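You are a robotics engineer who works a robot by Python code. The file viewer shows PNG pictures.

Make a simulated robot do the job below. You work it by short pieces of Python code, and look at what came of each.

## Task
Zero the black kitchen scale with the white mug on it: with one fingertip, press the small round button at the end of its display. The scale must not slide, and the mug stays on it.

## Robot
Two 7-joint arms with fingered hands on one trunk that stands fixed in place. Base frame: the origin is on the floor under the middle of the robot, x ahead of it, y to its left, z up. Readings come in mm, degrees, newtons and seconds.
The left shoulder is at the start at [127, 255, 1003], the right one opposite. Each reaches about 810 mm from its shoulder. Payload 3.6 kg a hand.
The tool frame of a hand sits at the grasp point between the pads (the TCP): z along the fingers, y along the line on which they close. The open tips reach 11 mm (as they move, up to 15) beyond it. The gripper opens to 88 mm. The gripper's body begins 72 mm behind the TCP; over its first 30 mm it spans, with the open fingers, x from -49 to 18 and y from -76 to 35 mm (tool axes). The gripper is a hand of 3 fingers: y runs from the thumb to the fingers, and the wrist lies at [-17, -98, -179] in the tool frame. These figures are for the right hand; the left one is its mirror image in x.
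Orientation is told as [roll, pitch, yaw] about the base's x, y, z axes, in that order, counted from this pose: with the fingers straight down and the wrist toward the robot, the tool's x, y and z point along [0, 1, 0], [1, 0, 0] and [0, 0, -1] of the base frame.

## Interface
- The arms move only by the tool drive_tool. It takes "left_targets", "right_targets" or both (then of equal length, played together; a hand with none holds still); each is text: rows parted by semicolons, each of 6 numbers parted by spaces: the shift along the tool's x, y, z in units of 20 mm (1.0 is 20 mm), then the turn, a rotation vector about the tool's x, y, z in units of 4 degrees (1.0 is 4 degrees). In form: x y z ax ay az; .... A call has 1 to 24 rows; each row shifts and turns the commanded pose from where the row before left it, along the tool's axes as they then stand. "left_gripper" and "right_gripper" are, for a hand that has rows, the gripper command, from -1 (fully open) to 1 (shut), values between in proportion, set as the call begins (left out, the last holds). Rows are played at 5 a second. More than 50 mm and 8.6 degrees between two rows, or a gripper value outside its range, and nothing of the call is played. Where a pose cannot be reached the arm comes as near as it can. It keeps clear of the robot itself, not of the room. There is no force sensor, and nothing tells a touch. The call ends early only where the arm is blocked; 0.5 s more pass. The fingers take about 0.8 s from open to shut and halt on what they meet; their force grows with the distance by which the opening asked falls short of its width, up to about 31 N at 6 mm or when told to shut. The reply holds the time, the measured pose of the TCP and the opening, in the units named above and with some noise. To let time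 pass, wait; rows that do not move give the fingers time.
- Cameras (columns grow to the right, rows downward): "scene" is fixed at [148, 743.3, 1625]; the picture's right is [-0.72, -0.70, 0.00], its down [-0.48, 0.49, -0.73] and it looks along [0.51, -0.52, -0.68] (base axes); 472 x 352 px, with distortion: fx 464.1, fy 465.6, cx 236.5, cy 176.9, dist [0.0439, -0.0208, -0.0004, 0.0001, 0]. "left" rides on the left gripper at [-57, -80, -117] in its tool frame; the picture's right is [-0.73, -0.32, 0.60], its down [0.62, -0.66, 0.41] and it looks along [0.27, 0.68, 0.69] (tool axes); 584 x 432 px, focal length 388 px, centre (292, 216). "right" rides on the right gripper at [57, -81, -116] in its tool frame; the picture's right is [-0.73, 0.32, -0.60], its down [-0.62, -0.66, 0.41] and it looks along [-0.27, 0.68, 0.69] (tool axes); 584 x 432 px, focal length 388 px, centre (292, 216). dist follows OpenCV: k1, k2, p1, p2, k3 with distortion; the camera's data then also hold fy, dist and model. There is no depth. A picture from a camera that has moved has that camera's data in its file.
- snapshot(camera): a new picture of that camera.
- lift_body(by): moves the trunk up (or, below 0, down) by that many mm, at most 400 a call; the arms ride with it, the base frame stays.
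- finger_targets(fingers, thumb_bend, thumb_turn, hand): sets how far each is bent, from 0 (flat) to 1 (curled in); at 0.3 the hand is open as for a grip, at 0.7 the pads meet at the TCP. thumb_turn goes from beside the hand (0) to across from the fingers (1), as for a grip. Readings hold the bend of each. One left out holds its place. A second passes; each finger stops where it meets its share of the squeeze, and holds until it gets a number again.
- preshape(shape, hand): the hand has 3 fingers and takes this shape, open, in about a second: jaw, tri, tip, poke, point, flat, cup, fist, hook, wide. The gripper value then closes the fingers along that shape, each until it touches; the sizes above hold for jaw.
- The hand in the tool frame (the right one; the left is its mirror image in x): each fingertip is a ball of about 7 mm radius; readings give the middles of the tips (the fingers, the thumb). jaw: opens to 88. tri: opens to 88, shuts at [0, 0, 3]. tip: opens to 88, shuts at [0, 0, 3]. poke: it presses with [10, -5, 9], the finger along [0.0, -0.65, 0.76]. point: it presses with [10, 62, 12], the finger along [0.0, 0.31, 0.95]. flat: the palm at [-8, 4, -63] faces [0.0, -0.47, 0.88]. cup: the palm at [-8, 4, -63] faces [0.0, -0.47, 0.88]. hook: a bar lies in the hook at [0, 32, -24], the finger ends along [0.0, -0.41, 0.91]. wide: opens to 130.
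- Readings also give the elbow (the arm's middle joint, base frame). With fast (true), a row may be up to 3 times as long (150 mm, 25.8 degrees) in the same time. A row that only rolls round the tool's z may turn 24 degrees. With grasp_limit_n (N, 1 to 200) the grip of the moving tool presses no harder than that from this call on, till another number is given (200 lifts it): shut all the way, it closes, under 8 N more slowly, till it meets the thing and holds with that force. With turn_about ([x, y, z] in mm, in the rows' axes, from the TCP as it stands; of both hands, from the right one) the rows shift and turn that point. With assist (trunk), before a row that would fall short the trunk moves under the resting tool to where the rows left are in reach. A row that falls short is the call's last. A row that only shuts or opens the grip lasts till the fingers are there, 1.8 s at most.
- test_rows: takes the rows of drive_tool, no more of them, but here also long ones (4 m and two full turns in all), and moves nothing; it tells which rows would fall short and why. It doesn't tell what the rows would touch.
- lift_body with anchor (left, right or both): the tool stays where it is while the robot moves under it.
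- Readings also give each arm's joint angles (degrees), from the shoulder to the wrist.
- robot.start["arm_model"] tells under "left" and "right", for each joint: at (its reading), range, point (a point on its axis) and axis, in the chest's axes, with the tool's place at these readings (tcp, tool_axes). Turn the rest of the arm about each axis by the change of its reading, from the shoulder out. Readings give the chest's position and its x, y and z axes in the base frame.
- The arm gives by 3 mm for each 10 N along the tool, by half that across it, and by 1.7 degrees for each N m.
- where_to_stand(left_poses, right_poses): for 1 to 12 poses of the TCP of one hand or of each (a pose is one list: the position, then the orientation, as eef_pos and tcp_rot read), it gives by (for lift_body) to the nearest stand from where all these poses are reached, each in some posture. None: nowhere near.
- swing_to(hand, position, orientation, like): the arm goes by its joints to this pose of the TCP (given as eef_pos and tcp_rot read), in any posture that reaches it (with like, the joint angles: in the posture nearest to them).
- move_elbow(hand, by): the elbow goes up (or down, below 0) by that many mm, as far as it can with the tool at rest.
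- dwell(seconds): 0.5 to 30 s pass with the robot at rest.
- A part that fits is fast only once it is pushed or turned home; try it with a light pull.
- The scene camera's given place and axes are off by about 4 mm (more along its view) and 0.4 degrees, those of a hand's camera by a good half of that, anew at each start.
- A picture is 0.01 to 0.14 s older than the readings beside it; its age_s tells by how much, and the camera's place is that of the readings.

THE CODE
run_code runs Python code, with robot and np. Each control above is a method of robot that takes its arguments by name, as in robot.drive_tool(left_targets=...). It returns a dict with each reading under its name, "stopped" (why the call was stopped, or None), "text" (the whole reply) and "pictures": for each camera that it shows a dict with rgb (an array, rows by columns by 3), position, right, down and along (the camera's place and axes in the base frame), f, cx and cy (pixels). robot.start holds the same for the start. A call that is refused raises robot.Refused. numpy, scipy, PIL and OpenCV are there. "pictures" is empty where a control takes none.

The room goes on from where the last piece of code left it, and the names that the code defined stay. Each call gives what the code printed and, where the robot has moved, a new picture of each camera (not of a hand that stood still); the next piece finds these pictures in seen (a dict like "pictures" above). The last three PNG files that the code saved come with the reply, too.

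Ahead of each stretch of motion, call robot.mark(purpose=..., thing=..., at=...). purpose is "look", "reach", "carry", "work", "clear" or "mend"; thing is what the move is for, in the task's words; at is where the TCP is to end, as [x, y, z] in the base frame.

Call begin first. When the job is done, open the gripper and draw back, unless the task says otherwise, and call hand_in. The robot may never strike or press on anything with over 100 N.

Request:
begin()

```text
The code runs in /workdir/runs/start0.
time_s: 0.0
left_eef_pos: [408.2, 393.1, 1128.9]
left_tcp_rot: [-0.1, 0.1, 0.1]
left_finger_gap: 87.7
left_shape: jaw
left_bend: [0.3, 0.3, 0.97]
left_fingertips: [[-9.2, 50.9, 3.1], [10.2, 51.3, 3.4], [0.6, -51.0, 0.5]]
left_joint angles: [140.1, 74.5, -59.7, 111.5, 99.7, -115.5, 39.0]
left_elbow: [210.8, 549.2, 1077.2]
right_eef_pos: [412.4, 28.8, 1036.8]
right_tcp_rot: [-0.2, 0.0, 0.0]
right_finger_gap: 87.7
right_shape: jaw
right_bend: [0.3, 0.3, 0.97]
right_fingertips: [[10.4, 51.0, 3.8], [-10.6, 51.1, 2.6], [0.3, -51.1, 1.2]]
right_joint angles: [130.3, 4.1, -66.8, 111.4, -94.9, 115.2, -76.6]
right_elbow: [410.3, -251.7, 1139.9]
trunk travel left (down, up): [-150.0, 607.0]
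chest position: [111.1, 0.9, 1008.2]
chest axes: [[0.9587, 0.0, -0.2843], [-0.0004, 1.0, -0.0013], [0.2843, 0.0014, 0.9587]]
at 0 s; pictures: scene, right, left
```

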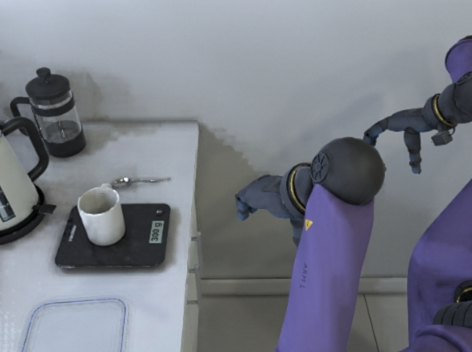

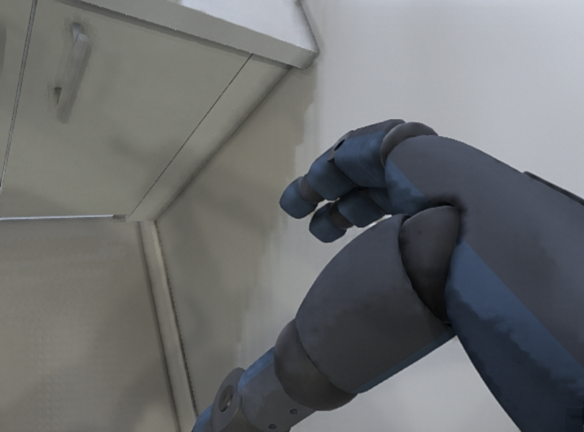

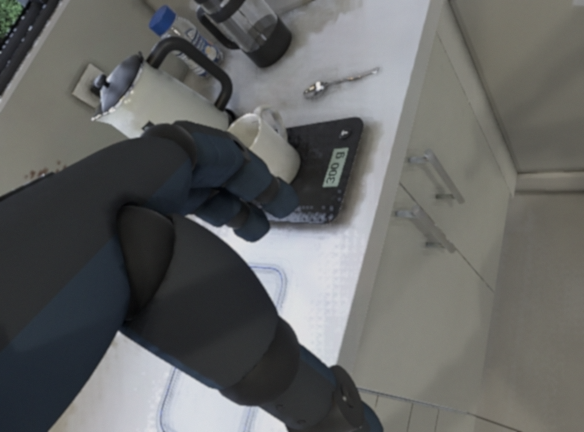

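```python
from PIL import Image
import cv2, os
S=robot.start
print(S.keys())
for k,v in S['pictures'].items():
    print(k,{a:(b if a!='rgb' else b.shape) for a,b in v.items()})
def crop(p,box,sc,name):
    im=Image.fromarray(p['rgb']).crop(box); im=im.resize((im.width*sc,im.height*sc),Image.BICUBIC); im.save(name)
crop(S['pictures']['scene'],(40,170,200,290),6,'a.png')
crop(S['pictures']['left'],(230,90,390,240),6,'b.png')
print(S['arm_model'])
```

```text
dict_keys(['stopped', 'text', 'time_s', 'left_eef_pos', 'left_tcp_rot', 'left_finger_gap', 'left_shape', 'left_bend', 'left_fingertips', 'left_joint angles', 'left_elbow', 'right_eef_pos', 'right_tcp_rot', 'right_finger_gap', 'right_shape', 'right_bend', 'right_fingertips', 'right_joint angles', 'right_elbow', 'trunk travel left (down, up)', 'chest position', 'chest axes', 'pictures', 'arm_model'])
scene {'position': array([ 148. ,  743.3, 1625. ]), 'right': array([-0.7163, -0.6978,  0.    ]), 'down': array([-0.4764,  0.489 , -0.7307]), 'along': array([ 0.5099, -0.5234, -0.6827]), 'f': 464.1, 'cx': 236.5, 'cy': 176.9, 'fy': 465.6, 'dist': array([ 0.0439, -0.0208, -0.0004,  0.0001,  0.    ]), 'model': 'radial', 'age_s': 0.122, 'rgb': (352, 472, 3)}
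right {'position': array([ 332.7,   85.5, 1152.4]), 'right': array([ 0.3204, -0.734 ,  0.5988]), 'down': array([-0.6646, -0.6246, -0.4101]), 'along': array([ 0.675 , -0.2665, -0.688 ]), 'f': 388.5, 'cx': 292.0, 'cy': 216.0, 'age_s': 0.095, 'rgb': (432, 584, 3)}
left {'position': array([ 328.1,  335.8, 1244.2]), 'right': array([-0.3188, -0.7349, -0.5986]), 'down': array([-0.665 ,  0.6234, -0.4112]), 'along': array([ 0.6754,  0.267 , -0.6874]), 'f': 388.5, 'cx': 292.0, 'cy': 216.0, 'age_s': 0.103, 'rgb': (432, 584, 3)}
{'left': {'at': [140.14, 74.45, -59.67, 111.47, 99.69, -115.5, 39.0], 'range': [[-66.0, 170.0], [-23.0, 147.0], [-147.0, 147.0], [2.0, 144.0], [-164.0, 164.0], [-115.0, 115.0], [-172.0, 172.0]], 'point': [[15.8, 185.3, 0.4], [15.7, 253.3, 0.4], [31.7, 343.5, 19.9], [73.1, 547.0, 93.3], [85.6, 518.3, 184.7], [99.2, 406.8, 345.2], [143.5, 406.9, 312.6]], 'axis': [[0.0004, -1.0, -0.0013], [-0.7701, -0.0011, 0.6379], [-0.1706, -0.9632, -0.2076], [0.9751, -0.1348, -0.1761], [-0.0693, 0.569, -0.8194], [-0.3717, -0.777, -0.508], [-0.8057, -0.0018, 0.5923]], 'slides': [False, False, False, False, False, False, False], 'tcp': [244.3, 390.5, 201.8], 'tool_axes': [[-0.0012, 1.0, 0.0013], [0.9579, 0.0008, 0.2871], [0.2871, 0.0016, -0.9579]]}, 'right': {'at': [130.27, 4.13, -66.79, 111.38, -94.9, 115.21, -76.56], 'range': [[-66.0, 170.0], [-23.0, 147.0], [-147.0, 147.0], [2.0, 144.0], [-164.0, 164.0], [-115.0, 115.0], [-172.0, 172.0]], 'point': [[15.9, -187.9, -0.1], [15.9, -255.9, -0.2], [86.9, -262.7, 60.4], [246.6, -251.8, 211.9], [221.8, -163.0, 240.9], [130.1, 9.3, 257.3], [174.4, 9.3, 224.7]], 'axis': [[0.0004, -1.0, -0.0013], [0.6494, 0.0012, -0.7605], [0.7585, -0.0725, 0.6476], [-0.6182, -0.3941, 0.68], [-0.4683, 0.8796, 0.084], [-0.5761, -0.2318, -0.7838], [0.8056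, 0.0013, -0.5925]], 'slides': [False, False, False, False, False, False, False], 'tcp': [275.2, 26.3, 114.0], 'tool_axes': [[-0.0007, 1.0, 0.0012], [0.958, 0.0003, 0.2868], [0.2868, 0.0014, -0.958]]}}
at 0 s; pictures: a.png, b.png
```

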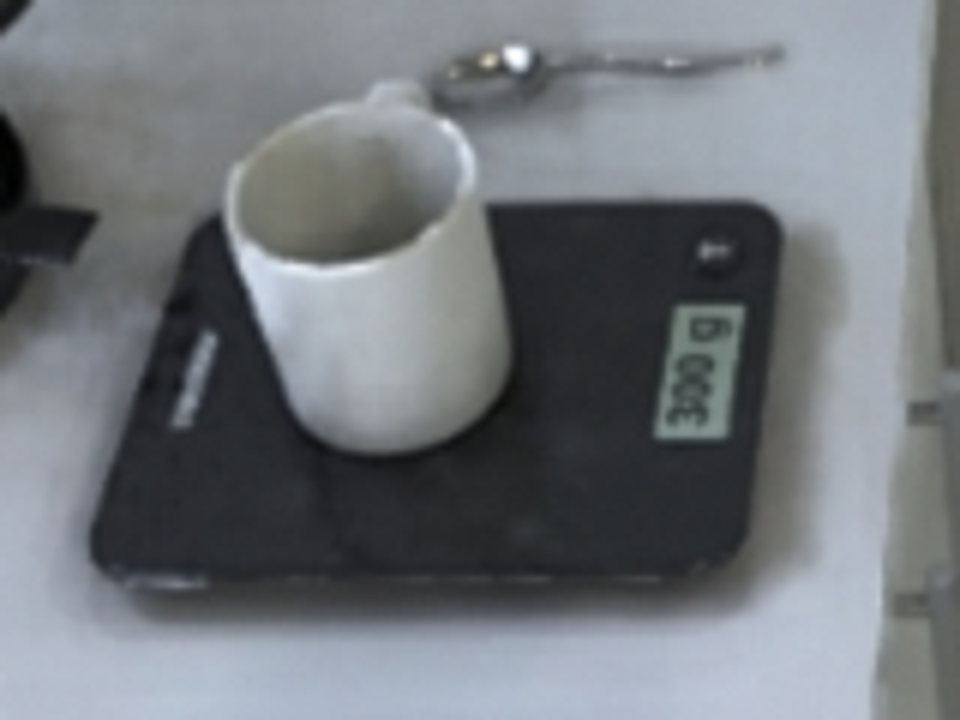

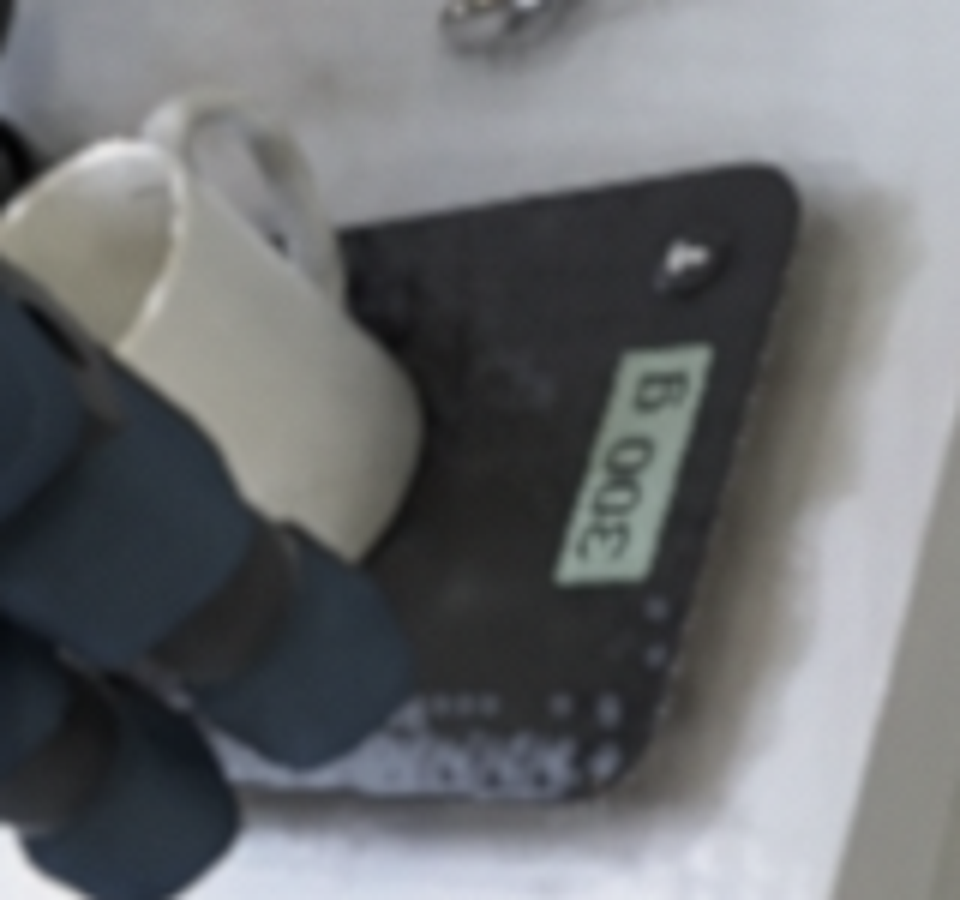

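```python
def ray(p,u,v):
    fy=p.get('fy',p['f'])
    if 'dist' in p:
        K=np.array([[p['f'],0,p['cx']],[0,fy,p['cy']],[0,0,1]])
        x,y=cv2.undistortPoints(np.array([[[u,v]]],float),K,np.array(p['dist'])).ravel()
    else: x,y=(u-p['cx'])/p['f'],(v-p['cy'])/fy
    d=np.array(p['right'])*x+np.array(p['down'])*y+np.array(p['along'])
    return np.array(p['position'],float),d/np.linalg.norm(d)
def tri(rs):
    A=np.zeros((3,3));b=np.zeros(3)
    for o,d in rs:
        M=np.eye(3)-np.outer(d,d);A+=M;b+=M@o
    X=np.linalg.solve(A,b)
    return X,[np.linalg.norm(np.cross(X-o,d)) for o,d in rs]
def proj(p,X):
    q=np.array(X,float)-p['position']; x=q@p['right']/(q@p['along']); y=q@p['down']/(q@p['along'])
    if 'dist' in p:
        k1,k2,p1,p2,k3=p['dist']; r2=x*x+y*y; s=1+k1*r2+k2*r2*r2+k3*r2**3
        x,y=x*s+2*p1*x*y+p2*(r2+2*x*x),y*s+p1*(r2+2*y*y)+2*p2*x*y
    return np.array([p['cx']+p['f']*x,p['cy']+p.get('fy',p['f'])*y])
def onz(r,z):
    o,d=r; return o+d*(z-o[2])/d[2]
P0=S['pictures']
pairs={'btn':((716,250),(688,260)),'d1':((677,306),(626,351)),'d2':((744,305),(713,345)),'d3':((728,438),(644,582)),'d4':((655,438),(555,584)),'handle':((395,85),(200,97))}
for k,(a,b) in pairs.items():
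    ra=ray(P0['scene'],40+a[0]/6,170+a[1]/6); rb=ray(P0['left'],230+b[0]/6,90+b[1]/6)
    X,e=tri([ra,rb]); print(k,X.round(1),np.round(e,1), np.degrees(np.arccos(ra[1]@rb[1])).round(1))
```

```text
btn [767.6 355.8 856.4] [0.8 0.8] 25.2
d1 [759.4 381.4 853.5] [1.7 1.7] 26.3
d2 [742.2 363.8 852.7] [1.3 1.3] 25.7
d3 [696.2 408.2 854.2] [0.8 0.8] 28.3
d4 [714.2 426.3 854.6] [0.7 0.7] 28.9
handle [853.1 422.3 930.9] [1.3 1.3] 29.3
at 0 s; pictures: none, as the robot has not moved
```

```python
sc=P0['scene']
def s6(u,v): return ray(sc,40+u/6,170+v/6)
for n,(u,v),z in [('mug base front',(385,455),854),('mug base right',(513,365),854),('rim c',(350,183),945),('rim l',(228,205),945),('rim r',(475,165),945),('c1',(785,205),854),('c2',(735,580),854),('c3',(85,575),854),('c4',(205,205),854)]:
    print(n,onz(s6(u,v),z).round(0))
for u,v in [(197,122),(190,250),(182,345),(100,122)]:
    print('edge',onz(ray(sc,u,v),835).round(0))
from scipy.spatial.transform import Rotation as Rot
R0=np.array([[0,1,0],[1,0,0],[0,0,-1]],float).T
def Rof(rpy): return Rot.from_euler('xyz',rpy,degrees=True).as_matrix()@R0
def rows_to(p0,R_0,p1,R_1,n,ease=True,path=None):
    rv=Rot.from_matrix(R_0.T@R_1).as_rotvec()
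    t=np.arange(n+1)/n
    s=(0.5*t+0.5*(3*t**2-2*t**3)) if ease else t
    out=[];pp=np.array(p0,float);Rp=R_0
    for k in range(1,n+1):
        p=path(s[k]) if path else np.array(p0)+(np.array(p1)-np.array(p0))*s[k]
        R=R_0@Rot.from_rotvec(rv*s[k]).as_matrix()
        d=Rp.T@(p-pp)/20; a=np.degrees(Rot.from_matrix(Rp.T@R).as_rotvec())/4
        out.append(' '.join('%.4f'%x for x in [*d,*a])); pp=p;Rp=R
    return '; '.join(out)
B=np.array([767.6,355.8,856.4])
tipT=np.array([-10,62,12.])
p0=np.array(S['left_eef_pos']);Rs=Rof(S['left_tcp_rot'])
for rpy in [(0,0,0),(0,10,0),(0,-10,0),(0,0,-15),(0,0,15)]:
    R1=Rof(rpy); p1=B+[0,0,-5]-R1@tipT
    r=robot.test_rows(left_targets=rows_to(p0,Rs,p1,R1,14))
    print(rpy,p1.round(0),(R1@[0,.31,.95]).round(2),r['text'])
```

```text
mug base front [775. 496. 854.]
mug base right [777. 441. 854.]
rim c [808. 468. 945.]
rim l [828. 502. 945.]
rim r [785. 433. 945.]
c1 [768. 322. 854.]
c2 [646. 445. 854.]
c3 [804. 595. 854.]
c4 [925. 475. 854.]
edge [978.  53. 835.]
edge [650. 370. 835.]
edge [501. 521. 835.]
edge [1174.  245.  835.]
(0, 0, 0) [706. 366. 863.] [ 0.31  0.   -0.95] every row is in reach
left fingertips at the last pose, as now bent (base frame): [[756.0, 355.0, 862.0], [756.0, 375.0, 862.0], [654.0, 365.0, 864.0]]
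(0, 10, 0) [709. 366. 874.] [ 0.14  0.   -0.99] every row is in reach
left fingertips at the last pose, as now bent (base frame): [[758.0, 355.0, 864.0], [758.0, 375.0, 864.0], [657.0, 365.0, 883.0]]
(0, -10, 0) [704. 366. 852.] [ 0.47  0.   -0.88] every row is in reach
left fingertips at the last pose, as now bent (base frame): [[755.0, 355.0, 860.0], [755.0, 375.0, 860.0], [654.0, 365.0, 844.0]]
(0, 0, -15) [710. 382. 863.] [ 0.3  -0.08 -0.95] every row is in reach
left fingertips at the last pose, as now bent (base frame): [[756.0, 358.0, 862.0], [761.0, 377.0, 862.0], [660.0, 394.0, 864.0]]
(0, 0, 15) [705. 349. 863.] [ 0.3   0.08 -0.95] every row is in reach
left fingertips at the last pose, as now bent (base frame): [[757.0, 352.0, 862.0], [751.0, 372.0, 862.0], [655.0, 336.0, 864.0]]
at 0 s; pictures: scene
```

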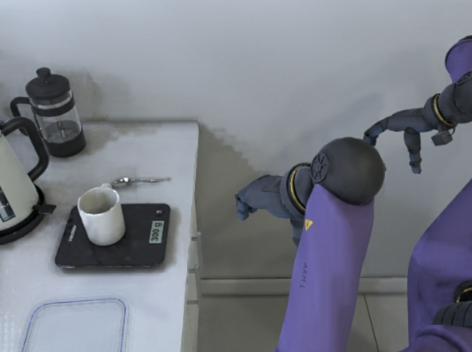

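```python
R1=Rof((0,10,0)); ph=B+[0,0,45]-R1@tipT
robot.mark(purpose='reach',thing='the small round button of the kitchen scale',at=[float(x) for x in ph.round(0)])
r=robot.preshape(shape='point',hand='left'); print(r['text'])
```

```text
time_s: 1.6
left_eef_pos: [408.1, 392.7, 1129.3]
left_tcp_rot: [-0.1, 0.1, 0.0]
left_finger_gap: 82.7
left_shape: point
left_bend: [0.56, 0.93, 0.56]
left_fingertips: [[-9.6, 18.8, 8.3], [10.1, 19.9, 8.3], [-20.3, 25.1, -20.3]]
left_joint angles: [140.2, 74.4, -59.6, 111.4, 99.8, -115.6, 39.1]
left_elbow: [209.1, 546.4, 1077.7]
right_eef_pos: [412.2, 28.3, 1036.6]
right_tcp_rot: [-0.2, 0.0, 0.0]
right_finger_gap: 87.7
right_shape: jaw
right_bend: [0.3, 0.3, 0.97]
right_fingertips: [[10.4, 51.0, 3.8], [-10.6, 51.1, 2.6], [0.3, -51.1, 1.2]]
right_joint angles: [130.2, 4.2, -66.8, 111.4, -94.8, 115.3, -76.5]
right_elbow: [410.3, -251.7, 1139.9]
trunk travel left (down, up): [-150.0, 607.0]
chest position: [111.1, 0.8, 1008.2]
chest axes: [[0.9587, -0.0004, -0.2843], [0.0, 1.0, -0.0013], [0.2843, 0.0013, 0.9587]]
at 2 s; pictures: scene, left
```

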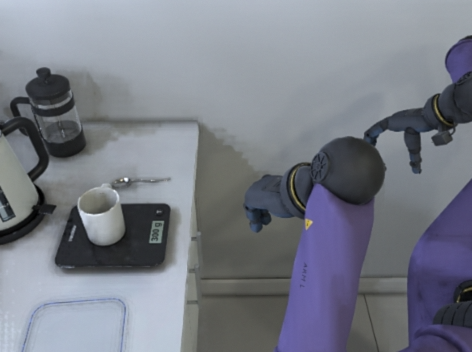

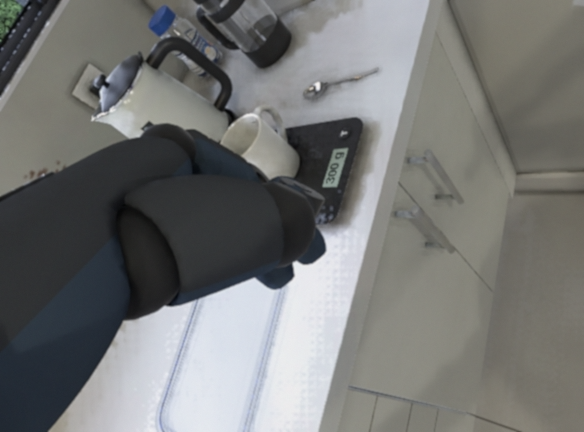

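```python
r=robot.snapshot(camera='left'); print(r['text']); print(r.keys())
crop(r['pictures']['left'],(100,100,400,330),3,'a.png')
r2=robot.snapshot(camera='scene'); crop(r2['pictures']['scene'],(220,140,340,250),8,'b.png')
```

```text
taken
dict_keys(['stopped', 'text', 'taken', 'pictures'])
at 2 s; pictures: a.png, b.png
```

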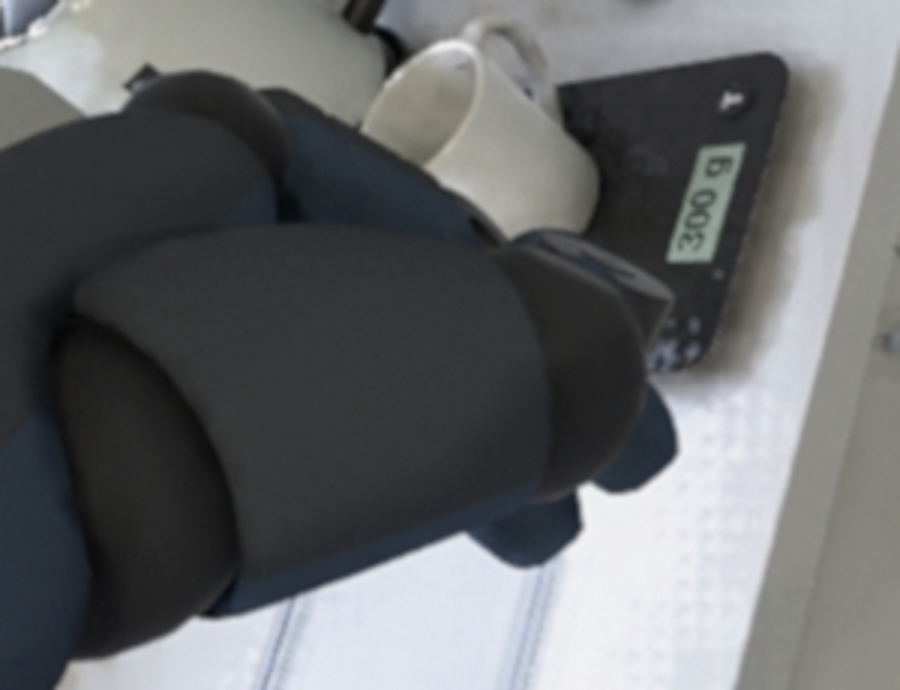

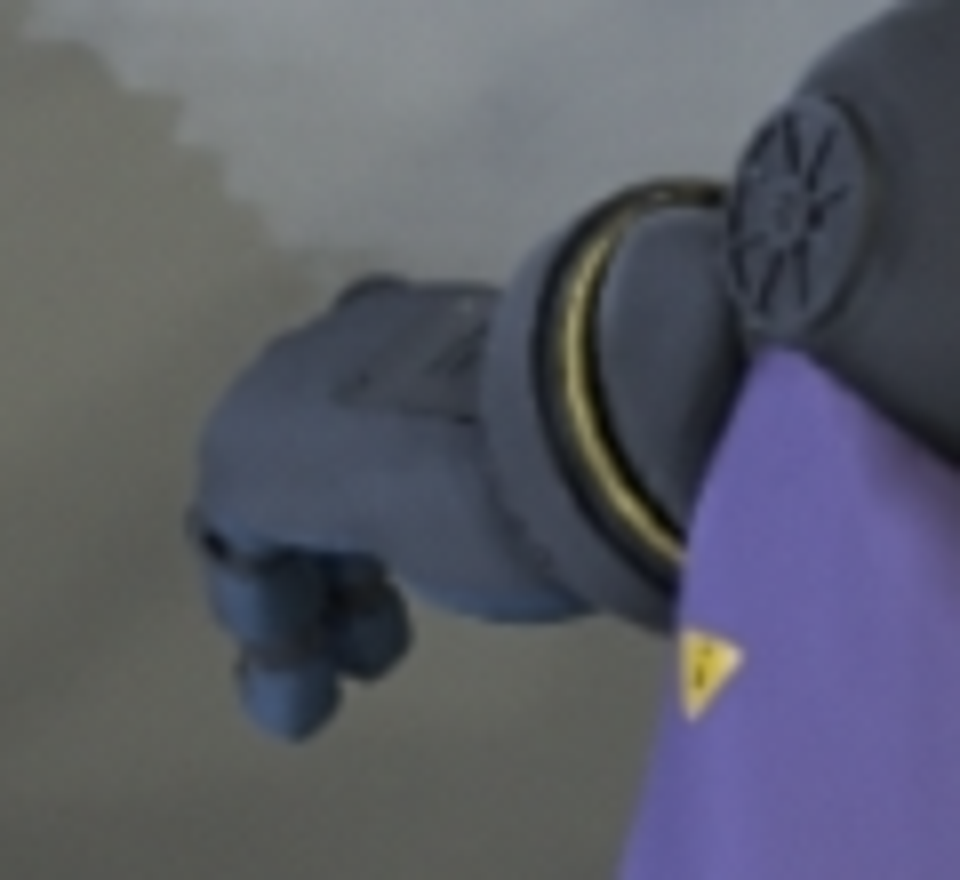

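```python
idx=np.array([-9.6,18.8,8.3]); mid=np.array([10.1,19.9,8.3]); th=np.array([-20.3,25.1,-20.3])
p0=np.array([408.2,393.0,1129.1]);Rs=Rof((-0.1,0.1,0.05))
for rpy in [(25,-10,0),(25,-10,-15),(25,-10,15),(28,-8,0),(-25,-10,0)]:
    R1=Rof(rpy); f=idx if rpy[0]>0 else mid
    p1=B+[0,0,7-5]-R1@f
    r=robot.test_rows(left_targets=rows_to(p0,Rs,p1,R1,14))
    print(rpy,p1.round(0),'wrist',(p1+R1@[17,-98,-179]).round(0),'cam',(p1+R1@[-57,-80,-117]).round(0),r['text'])
```

```text
(25, -10, 0) [747. 361. 867.] wrist [ 621.  301. 1016.] cam [654. 260. 933.] every row is in reach
left fingertips at the last pose, as now bent (base frame): [[767.0, 355.0, 860.0], [766.0, 373.0, 868.0], [769.0, 334.0, 882.0]]
(25, -10, -15) [749. 366. 867.] wrist [ 612.  341. 1016.] cam [633. 293. 933.] every row is in reach
left fingertips at the last pose, as now bent (base frame): [[767.0, 355.0, 860.0], [770.0, 373.0, 868.0], [764.0, 334.0, 882.0]]
(25, -10, 15) [746. 356. 867.] wrist [ 640.  265. 1016.] cam [683. 234. 933.] every row is in reach
left fingertips at the last pose, as now bent (base frame): [[767.0, 355.0, 860.0], [761.0, 372.0, 868.0], [775.0, 335.0, 882.0]]
(28, -8, 0) [747. 360. 868.] wrist [ 627.  291. 1018.] cam [657. 255. 932.] every row is in reach
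left fingertips at the last pose, as now bent (base frame): [[767.0, 355.0, 860.0], [766.0, 373.0, 869.0], [770.0, 333.0, 881.0]]
(-25, -10, 0) [746. 350. 867.] wrist [ 623.  441. 1002.] cam [645. 348. 981.] every row is in reach
left fingertips at the last pose, as now bent (base frame): [[764.0, 337.0, 868.0], [766.0, 355.0, 860.0], [765.0, 340.0, 898.0]]
at 2 s; pictures: scene
```

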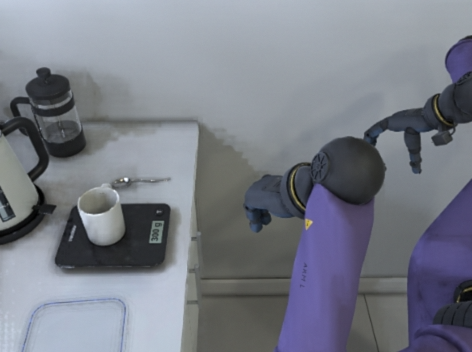

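```python
R1=Rof((25,-10,0))
ph=B+[0,0,7+35]-R1@idx
c=np.array([ph[0]-60,ph[1]+5,1030.])
path=lambda s:(1-s)**2*p0+2*s*(1-s)*c+s*s*ph
rows=rows_to(p0,Rs,ph,R1,14,path=path)
robot.mark(purpose='reach',thing='the small round button of the kitchen scale',at=[float(x) for x in ph.round(0)])
r=robot.drive_tool(left_targets=rows); print(ph,r['text'])
cmdp,cmdR=ph.copy(),R1.copy()
H=r
```

```text
[747.07485692 360.99282318 906.53898573] time_s: 5.7
left_eef_pos: [746.5, 361.8, 908.9]
left_tcp_rot: [25.0, -10.0, 0.0]
left_finger_gap: 82.7
left_shape: point
left_bend: [0.62, 0.92, 0.58]
left_fingertips: [[-10.2, 13.6, 6.6], [9.9, 14.1, 7.1], [-19.9, 23.2, -18.7]]
left_joint angles: [110.3, 43.9, -85.3, 80.9, 44.4, -73.6, 34.6]
left_elbow: [373.0, 450.5, 1019.1]
right_eef_pos: [412.6, 28.6, 1036.9]
right_tcp_rot: [-0.2, 0.0, 0.0]
right_finger_gap: 87.7
right_shape: jaw
right_bend: [0.3, 0.3, 0.97]
right_fingertips: [[10.4, 51.0, 3.8], [-10.6, 51.1, 2.6], [0.3, -51.1, 1.2]]
right_joint angles: [130.4, 4.0, -66.7, 111.3, -94.8, 115.3, -76.5]
right_elbow: [410.3, -251.7, 1139.9]
left joints allow a turn about the tool's z of: [70.0, -100.0]
trunk travel left (down, up): [-150.0, 607.0]
chest position: [111.6, 1.0, 1007.7]
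chest axes: [[0.9584, -0.0003, -0.2854], [0.0, 1.0, -0.001], [0.2854, 0.0009, 0.9584]]
at 6 s; pictures: scene, left
```

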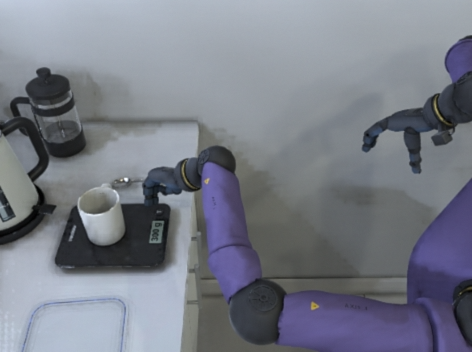

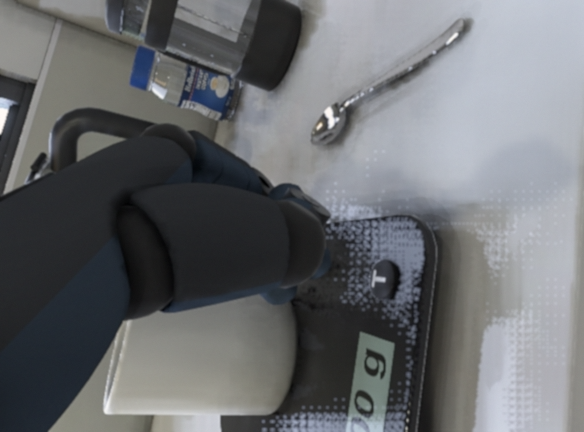

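```python
P1={k:seen[k] for k in seen}
print({a:b for a,b in P1['left'].items() if a!='rgb'})
def cropg(p,box,sc,name,g=0.6):
    a=(255*(p['rgb']/255.)**g).astype(np.uint8)
    im=Image.fromarray(a).crop(box); im=im.resize((im.width*sc,im.height*sc),Image.BICUBIC); im.save(name)
cropg(P1['left'],(300,220,420,370),7,'a.png')
cropg(P1['scene'],(120,155,210,255),10,'b.png')
def tips(r):
    R=Rof(r['left_tcp_rot']);return np.array(r['left_eef_pos'])+np.array(r['left_fingertips'])@R.T
T=tips(H);print(T.round(1))
for t in T: print(proj(P1['left'],t).round(1),proj(P1['scene'],t).round(1))
print('B',proj(P1['left'],B),proj(P1['scene'],B))
```

```text
{'position': array([653.4, 260.1, 975.2]), 'right': array([-0.1665, -0.4124, -0.8956]), 'down': array([-0.636 ,  0.739 , -0.2221]), 'along': array([ 0.7536,  0.5326, -0.3853]), 'f': 388.5, 'cx': 292.0, 'cy': 216.0, 'age_s': 0.097}
[[761.7 355.3 901.1]
 [760.8 373.8 909.1]
 [767.9 335.9 921.3]]
[313.8 259.4] [158.8 198.5]
[279.  286.7] [151.9 200.5]
[286.6 203.2] [163. 186.]
B [393.83269232 268.01812411] [159.26660699 211.27541456]
at 6 s; pictures: a.png, b.png
```

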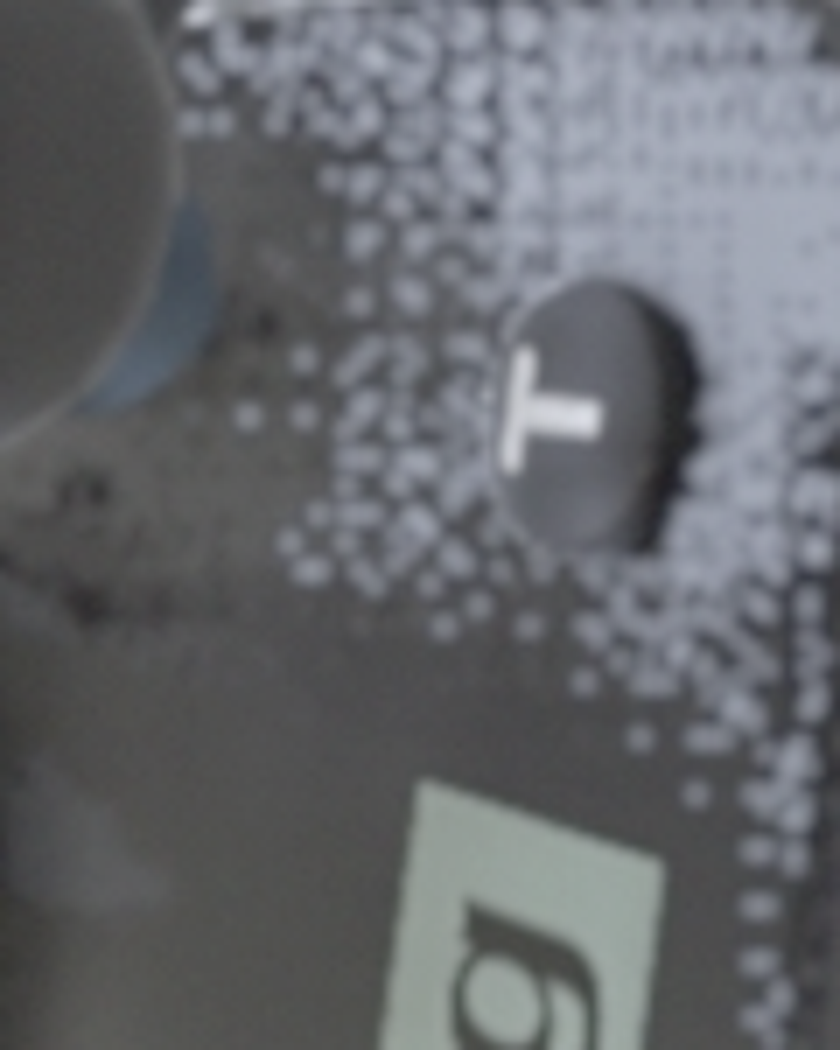

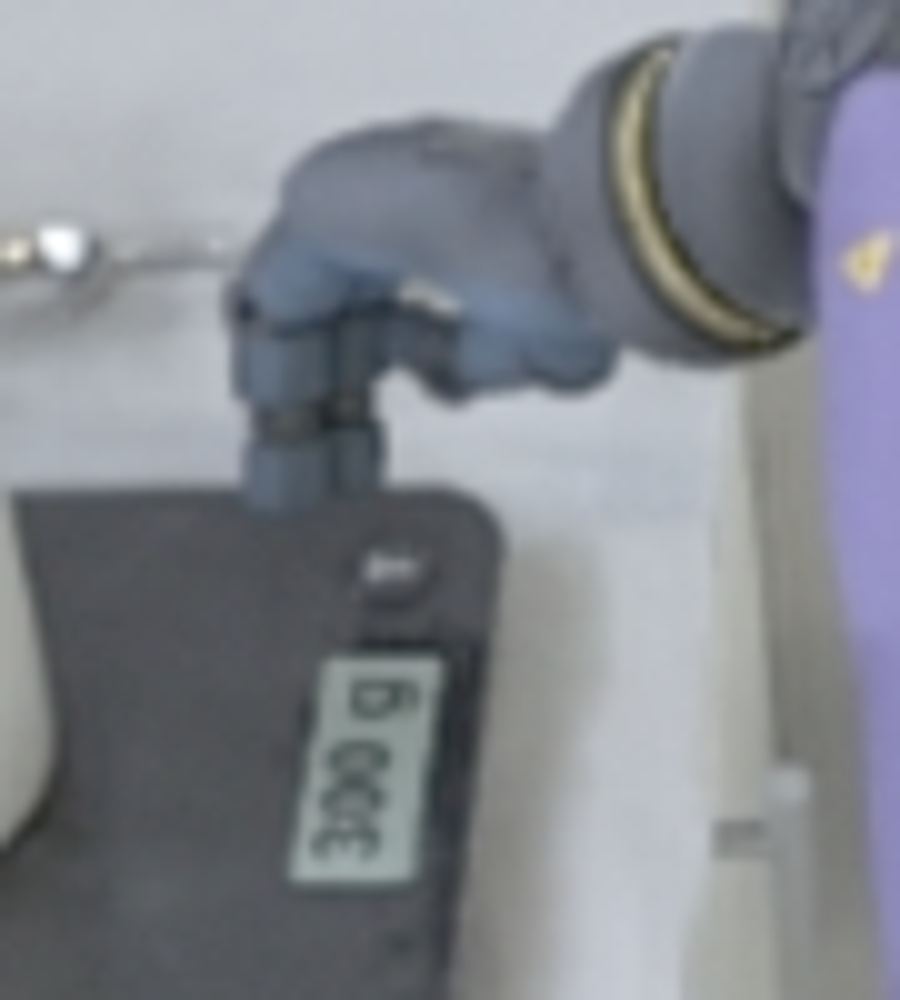

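```python
pts={'T':((716,250),(686,259),(552,415)),'d1':((677,306),(626,351),(420,778)),'d2':((744,305),(713,345),(667,860))}
for k,(a,b,c_) in pts.items():
    ra=ray(P0['scene'],40+a[0]/6+3.3,170+a[1]/6-2); rb=ray(P0['left'],230+b[0]/6,90+b[1]/6); rc=ray(P1['left'],300+c_[0]/7,220+c_[1]/7)
    for n,rs in [('LL',[rb,rc]),('SL1',[ra,rc]),('SL0',[ra,rb]),('all',[ra,rb,rc])]:
        X,e=tri(rs); print(k,n,X.round(1),np.round(e,1))
for z in (854,856,858,860):
    print(z,[onz(ray(P1['left'],300+u/7,220+v/7),z).round(1) for u,v in [(578,415),(603,280),(565,550),(497,405),(660,425)]])
```

```text
T LL [756.9 355.3 868.7] [1. 1.]
T SL1 [755.7 354.3 870.4] [0.7 0.7]
T SL0 [754.3 354.9 870.3] [0.5 0.5]
T all [755.6 354.6 869.8] [0.4 1.1 1.2]
d1 LL [747.1 379.4 867.8] [0.8 0.8]
d1 SL1 [747.2 380.  867.3] [1. 1.]
d1 SL0 [747.3 379.5 866.1] [0.4 0.4]
d1 all [747.1 379.7 867.2] [0.9 0.5 1.2]
d2 LL [730.5 362.7 866.7] [1. 1.]
d2 SL1 [730.2 362.8 867. ] [0.9 0.9]
d2 SL0 [729.9 362.5 865.9] [0. 0.]
d2 all [730.1 362.7 866.7] [0.6 0.7 1.3]
854 [array([770.9, 367.2, 854. ]), array([777.3, 359.8, 854. ]), array([763.8, 373.4, 854. ]), array([777.8, 374. , 854. ]), array([764.6, 360.9, 854. ])]
856 [array([769. , 365.4, 856. ]), array([775.2, 358.2, 856. ]), array([762. , 371.5, 856. ]), array([775.7, 372.1, 856. ]), array([762.8, 359.2, 856. ])]
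858 [array([767.1, 363.6, 858. ]), array([773.2, 356.5, 858. ]), array([760.2, 369.7, 858. ]), array([773.7, 370.2, 858. ]), array([760.9, 357.5, 858. ])]
860 [array([765.1, 361.9, 860. ]), array([771.1, 354.9, 860. ]), array([758.4, 367.8, 860. ]), array([771.6, 368.3, 860. ]), array([759.1, 355.9, 860. ])]
at 6 s; pictures: none, as the robot has not moved
```

```python
B=np.array([755.8,354.5,869.3])
robot.mark(purpose='reach',thing='the small round button of the kitchen scale',at=[float(x) for x in (B+[0,0,7]-R1@idx).round(0)])
r=robot.finger_targets(fingers=0.55,hand='left'); print(r['text']); print(tips(r).round(1))
H2=r
```

```text
time_s: 6.9
left_eef_pos: [746.6, 361.6, 908.8]
left_tcp_rot: [25.0, -10.0, 0.0]
left_finger_gap: 11.5
left_shape: fingers
left_bend: [0.55, 0.93, 0.59]
left_fingertips: [[-10.0, 24.0, 2.6], [10.8, 24.5, 2.7], [-17.7, 24.3, -20.6]]
left_joint angles: [110.3, 43.8, -85.3, 80.9, 44.3, -73.6, 34.7]
left_elbow: [373.0, 450.5, 1019.1]
right_eef_pos: [412.6, 28.6, 1036.8]
right_tcp_rot: [-0.2, 0.0, 0.0]
right_finger_gap: 87.7
right_shape: jaw
right_bend: [0.3, 0.3, 0.97]
right_fingertips: [[10.4, 51.0, 3.8], [-10.6, 51.1, 2.6], [0.3, -51.1, 1.2]]
right_joint angles: [130.4, 4.0, -66.7, 111.3, -94.8, 115.3, -76.5]
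right_elbow: [410.3, -251.7, 1139.9]
trunk travel left (down, up): [-150.0, 607.0]
chest position: [111.6, 1.0, 1007.7]
chest axes: [[0.9584, -0.0003, -0.2854], [0.0, 1.0, -0.001], [0.2854, 0.0009, 0.9584]]
[[771.4 353.6 906.5]
 [770.4 372.5 915.1]
 [768.6 336.9 924. ]]
at 7 s; pictures: scene, left
```

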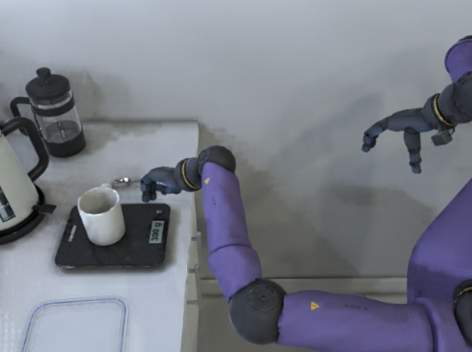

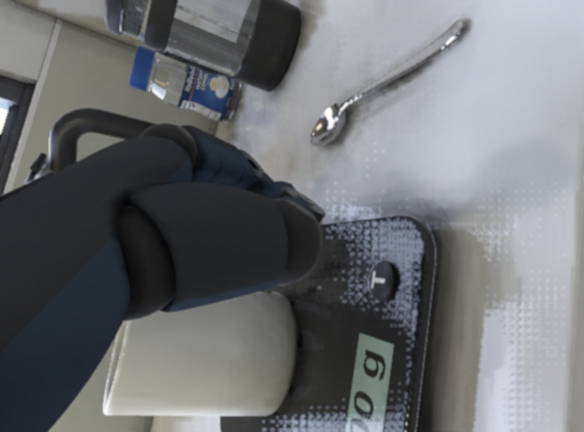

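```python
P2={k:seen[k] for k in seen}
cropg(P2['scene'],(120,155,210,255),10,'b.png')
cropg(P2['left'],(180,130,440,340),4,'a.png')
for t in tips(H2): print(proj(P2['left'],t).round(1),((proj(P2['scene'],t)+[-3.3,2]-[120,155])*10).round(0))
print(proj(P2['left'],B))
```

```text
[299.7 238.5] [330. 412.]
[264.5 266.5] [259. 430.]
[278.6 203. ] [390. 321.]
[381.58993608 281.50634316]
at 7 s; pictures: b.png, a.png
```

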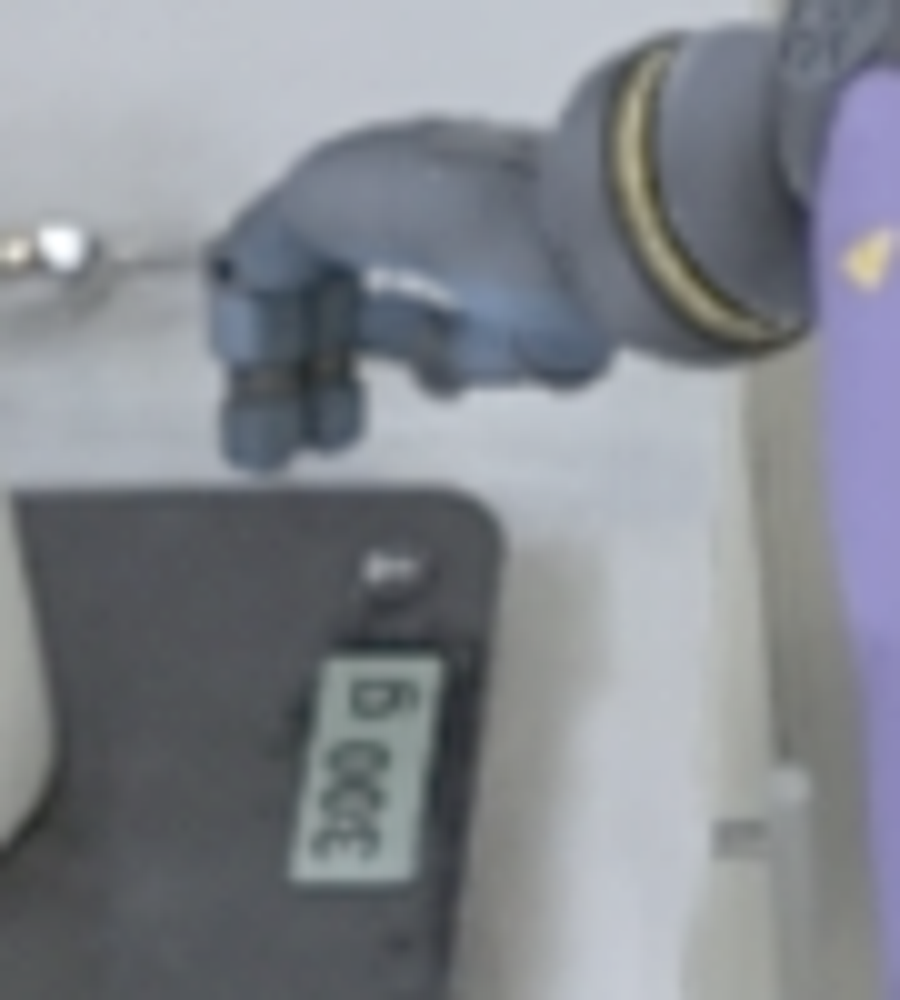

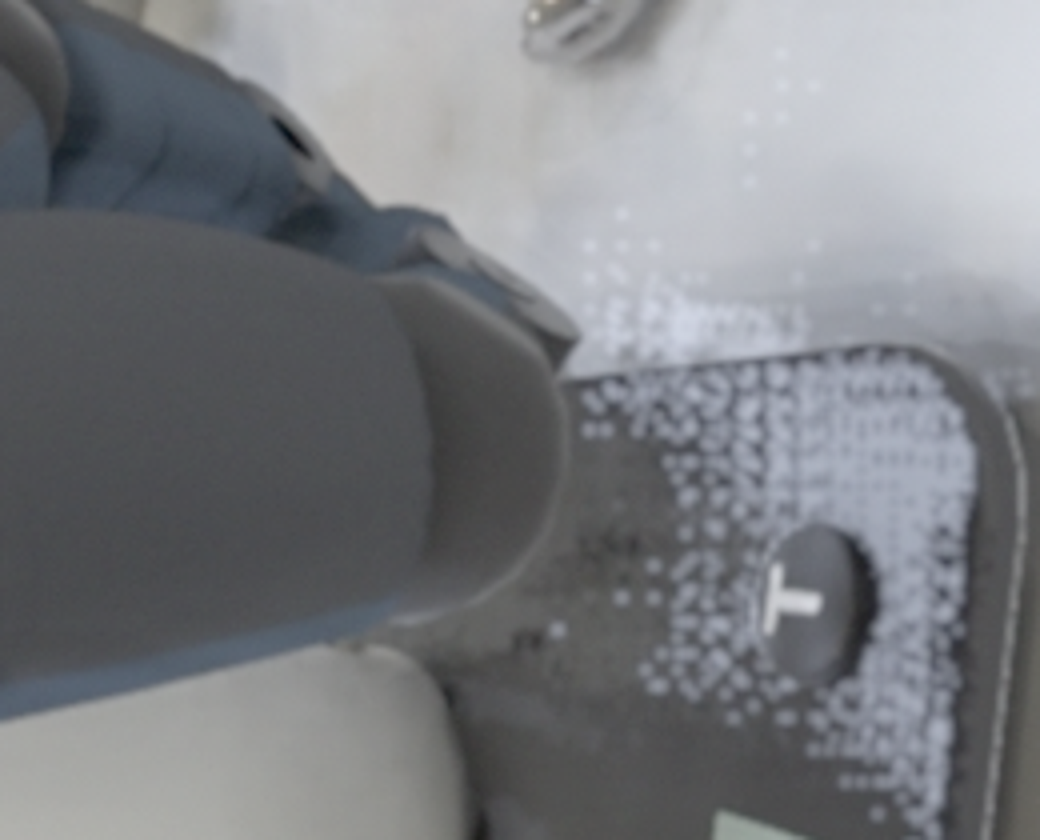

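```python
t0=tips(H2)[0]; t1=B+[0,0,7+4]; d=t1-t0; print(d)
pm=np.array(H2['left_eef_pos'])
robot.mark(purpose='reach',thing='the small round button of the kitchen scale',at=[float(x) for x in (pm+d).round(0)])
cc=np.array([d[0],d[1],d[2]*0.45])
rows=rows_to(np.zeros(3),R1,d,R1,5,path=lambda s:2*s*(1-s)*cc+s*s*d)
r=robot.drive_tool(left_targets=rows); H3=r; print(r['text']); print(tips(r).round(1))
P3=r['pictures']
cropg(P3['scene'],(120,165,200,255),10,'b.png')
cropg(P3['left'],(220,170,420,400),4,'a.png')
for t in list(tips(r))+[B]: print(((proj(P3['left'],t)-[220,170])*4).round(0),((proj(P3['scene'],t)+[-3.3,2]-[120,165])*10).round(0))
```

```text
[-15.57843959   0.86427039 -26.18497762]
time_s: 8.4
left_eef_pos: [730.3, 362.6, 882.7]
left_tcp_rot: [25.0, -10.0, 0.0]
left_finger_gap: 10.7
left_shape: fingers
left_bend: [0.54, 0.93, 0.61]
left_fingertips: [[-9.8, 25.2, 2.6], [10.9, 25.4, 2.6], [-17.7, 24.3, -20.6]]
left_joint angles: [107.4, 46.9, -85.7, 86.9, 41.7, -73.9, 38.6]
left_elbow: [362.6, 462.0, 1007.0]
right_eef_pos: [412.6, 28.6, 1036.9]
right_tcp_rot: [-0.2, 0.0, 0.0]
right_finger_gap: 87.7
right_shape: jaw
right_bend: [0.3, 0.3, 0.97]
right_fingertips: [[10.4, 51.0, 3.8], [-10.6, 51.1, 2.6], [0.3, -51.1, 1.2]]
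right_joint angles: [130.4, 4.0, -66.7, 111.3, -94.8, 115.3, -76.6]
right_elbow: [410.3, -251.7, 1139.9]
left joints allow a turn about the tool's z of: [90.0, -110.0]
trunk travel left (down, up): [-150.0, 607.0]
chest position: [111.5, 1.0, 1007.7]
chest axes: [[0.9584, -0.0003, -0.2853], [0.0, 1.0, -0.001], [0.2853, 0.0009, 0.9584]]
[[756.2 354.8 880.7]
 [754.9 373.6 889.3]
 [752.3 337.9 897.9]]
Traceback (most recent call last):
  File "code12", line 9, in <module>
    cropg(P3['scene'],(120,165,200,255),10,'b.png')
          ~~^^^^^^^^^
KeyError: 'scene'
at 8 s; pictures: scene, left
```

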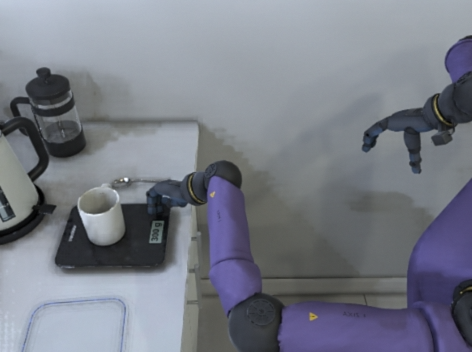

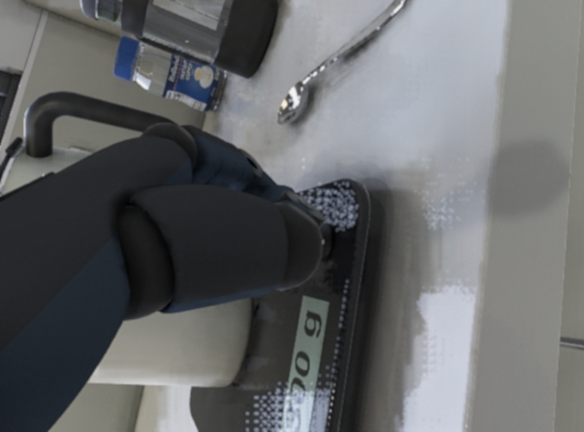

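```python
P3={k:seen[k] for k in seen}
cropg(P3['scene'],(120,165,200,255),10,'b.png')
cropg(P3['left'],(220,170,420,432),4,'a.png')
for t in list(tips(H3))+[B]: print(((proj(P3['left'],t)-[220,170])*4).round(0),((proj(P3['scene'],t)+[-3.3,2]-[120,165])*10).round(0))
```

```text
[294. 272.] [383. 432.]
[157. 385.] [315. 453.]
[214. 138.] [447. 346.]
[389. 294.] [391. 467.]
at 8 s; pictures: b.png, a.png
```

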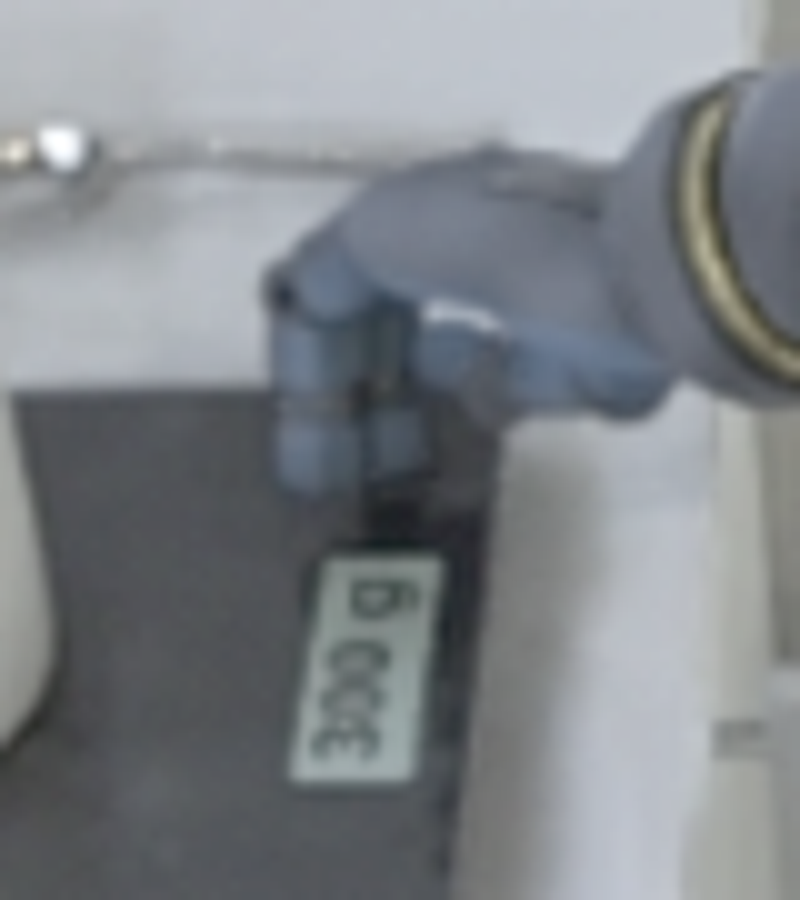

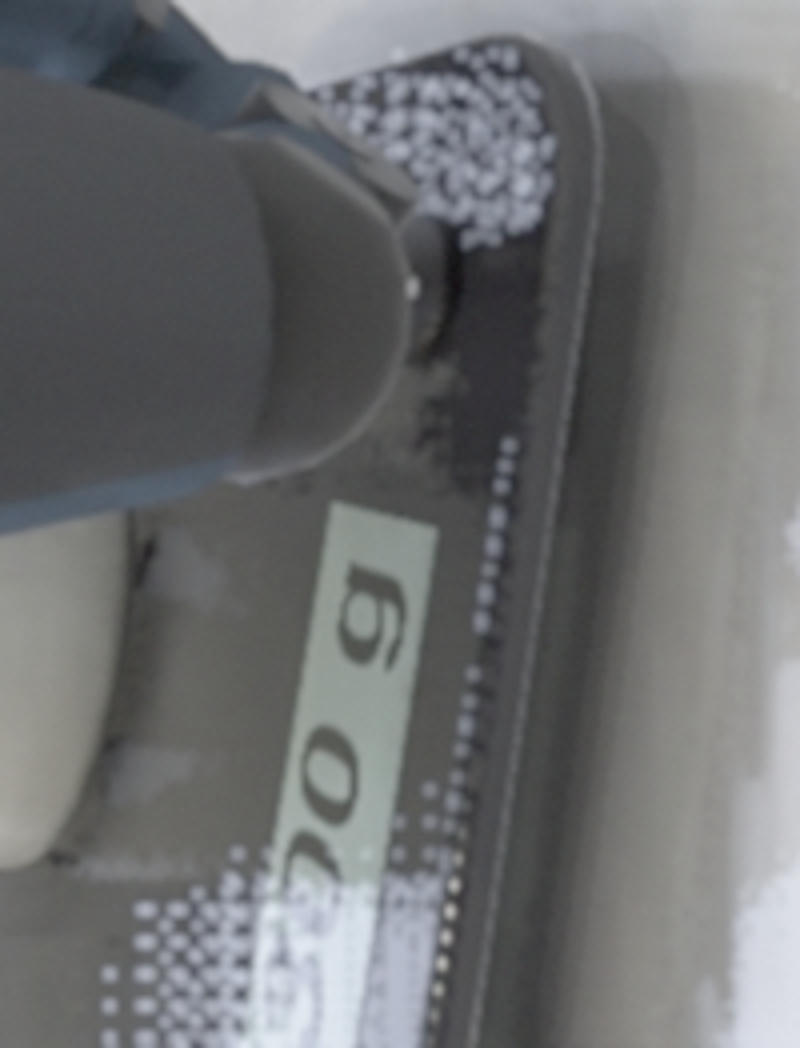

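```python
d=np.array([-0.3,-0.2,-8.0]); pm=np.array(H3['left_eef_pos'])
robot.mark(purpose='work',thing='the small round button of the kitchen scale',at=[float(x) for x in (pm+d).round(0)])
r=robot.drive_tool(left_targets=rows_to(np.zeros(3),R1,d,R1,4)); H4=r
print(r['text']); print(tips(r).round(1))
a=robot.snapshot(camera='scene')['pictures']['scene']; b=robot.snapshot(camera='left')['pictures']['left']
cropg(a,(120,165,200,255),10,'b.png'); cropg(b,(220,170,420,432),4,'a.png')
```

```text
time_s: 9.7
left_eef_pos: [730.9, 361.7, 878.6]
left_tcp_rot: [24.9, -10.6, 0.0]
left_finger_gap: 10.1
left_shape: fingers
left_bend: [0.56, 0.93, 0.61]
left_fingertips: [[-10.3, 23.1, 3.2], [9.8, 22.8, 3.1], [-18.0, 23.0, -21.0]]
left_joint angles: [106.8, 47.0, -85.6, 87.0, 40.7, -73.2, 39.4]
left_elbow: [364.0, 462.7, 1007.3]
right_eef_pos: [412.1, 28.4, 1036.9]
right_tcp_rot: [-0.2, 0.0, 0.1]
right_finger_gap: 87.7
right_shape: jaw
right_bend: [0.3, 0.3, 0.97]
right_fingertips: [[10.4, 51.0, 3.8], [-10.6, 51.1, 2.6], [0.3, -51.1, 1.2]]
right_joint angles: [130.3, 4.0, -66.8, 111.3, -94.9, 115.2, -76.6]
right_elbow: [410.3, -251.7, 1139.9]
left joints allow a turn about the tool's z of: [90.0, -110.0]
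trunk travel left (down, up): [-150.0, 607.0]
chest position: [111.7, 1.4, 1007.6]
chest axes: [[0.9588, -0.0001, -0.2841], [-0.0001, 1.0, -0.0007], [0.2841, 0.0007, 0.9588]]
[[754.9 353.7 875.7]
 [753.1 371.9 884.1]
 [751.4 336.5 894.1]]
at 10 s; pictures: scene, b.png, a.png
```

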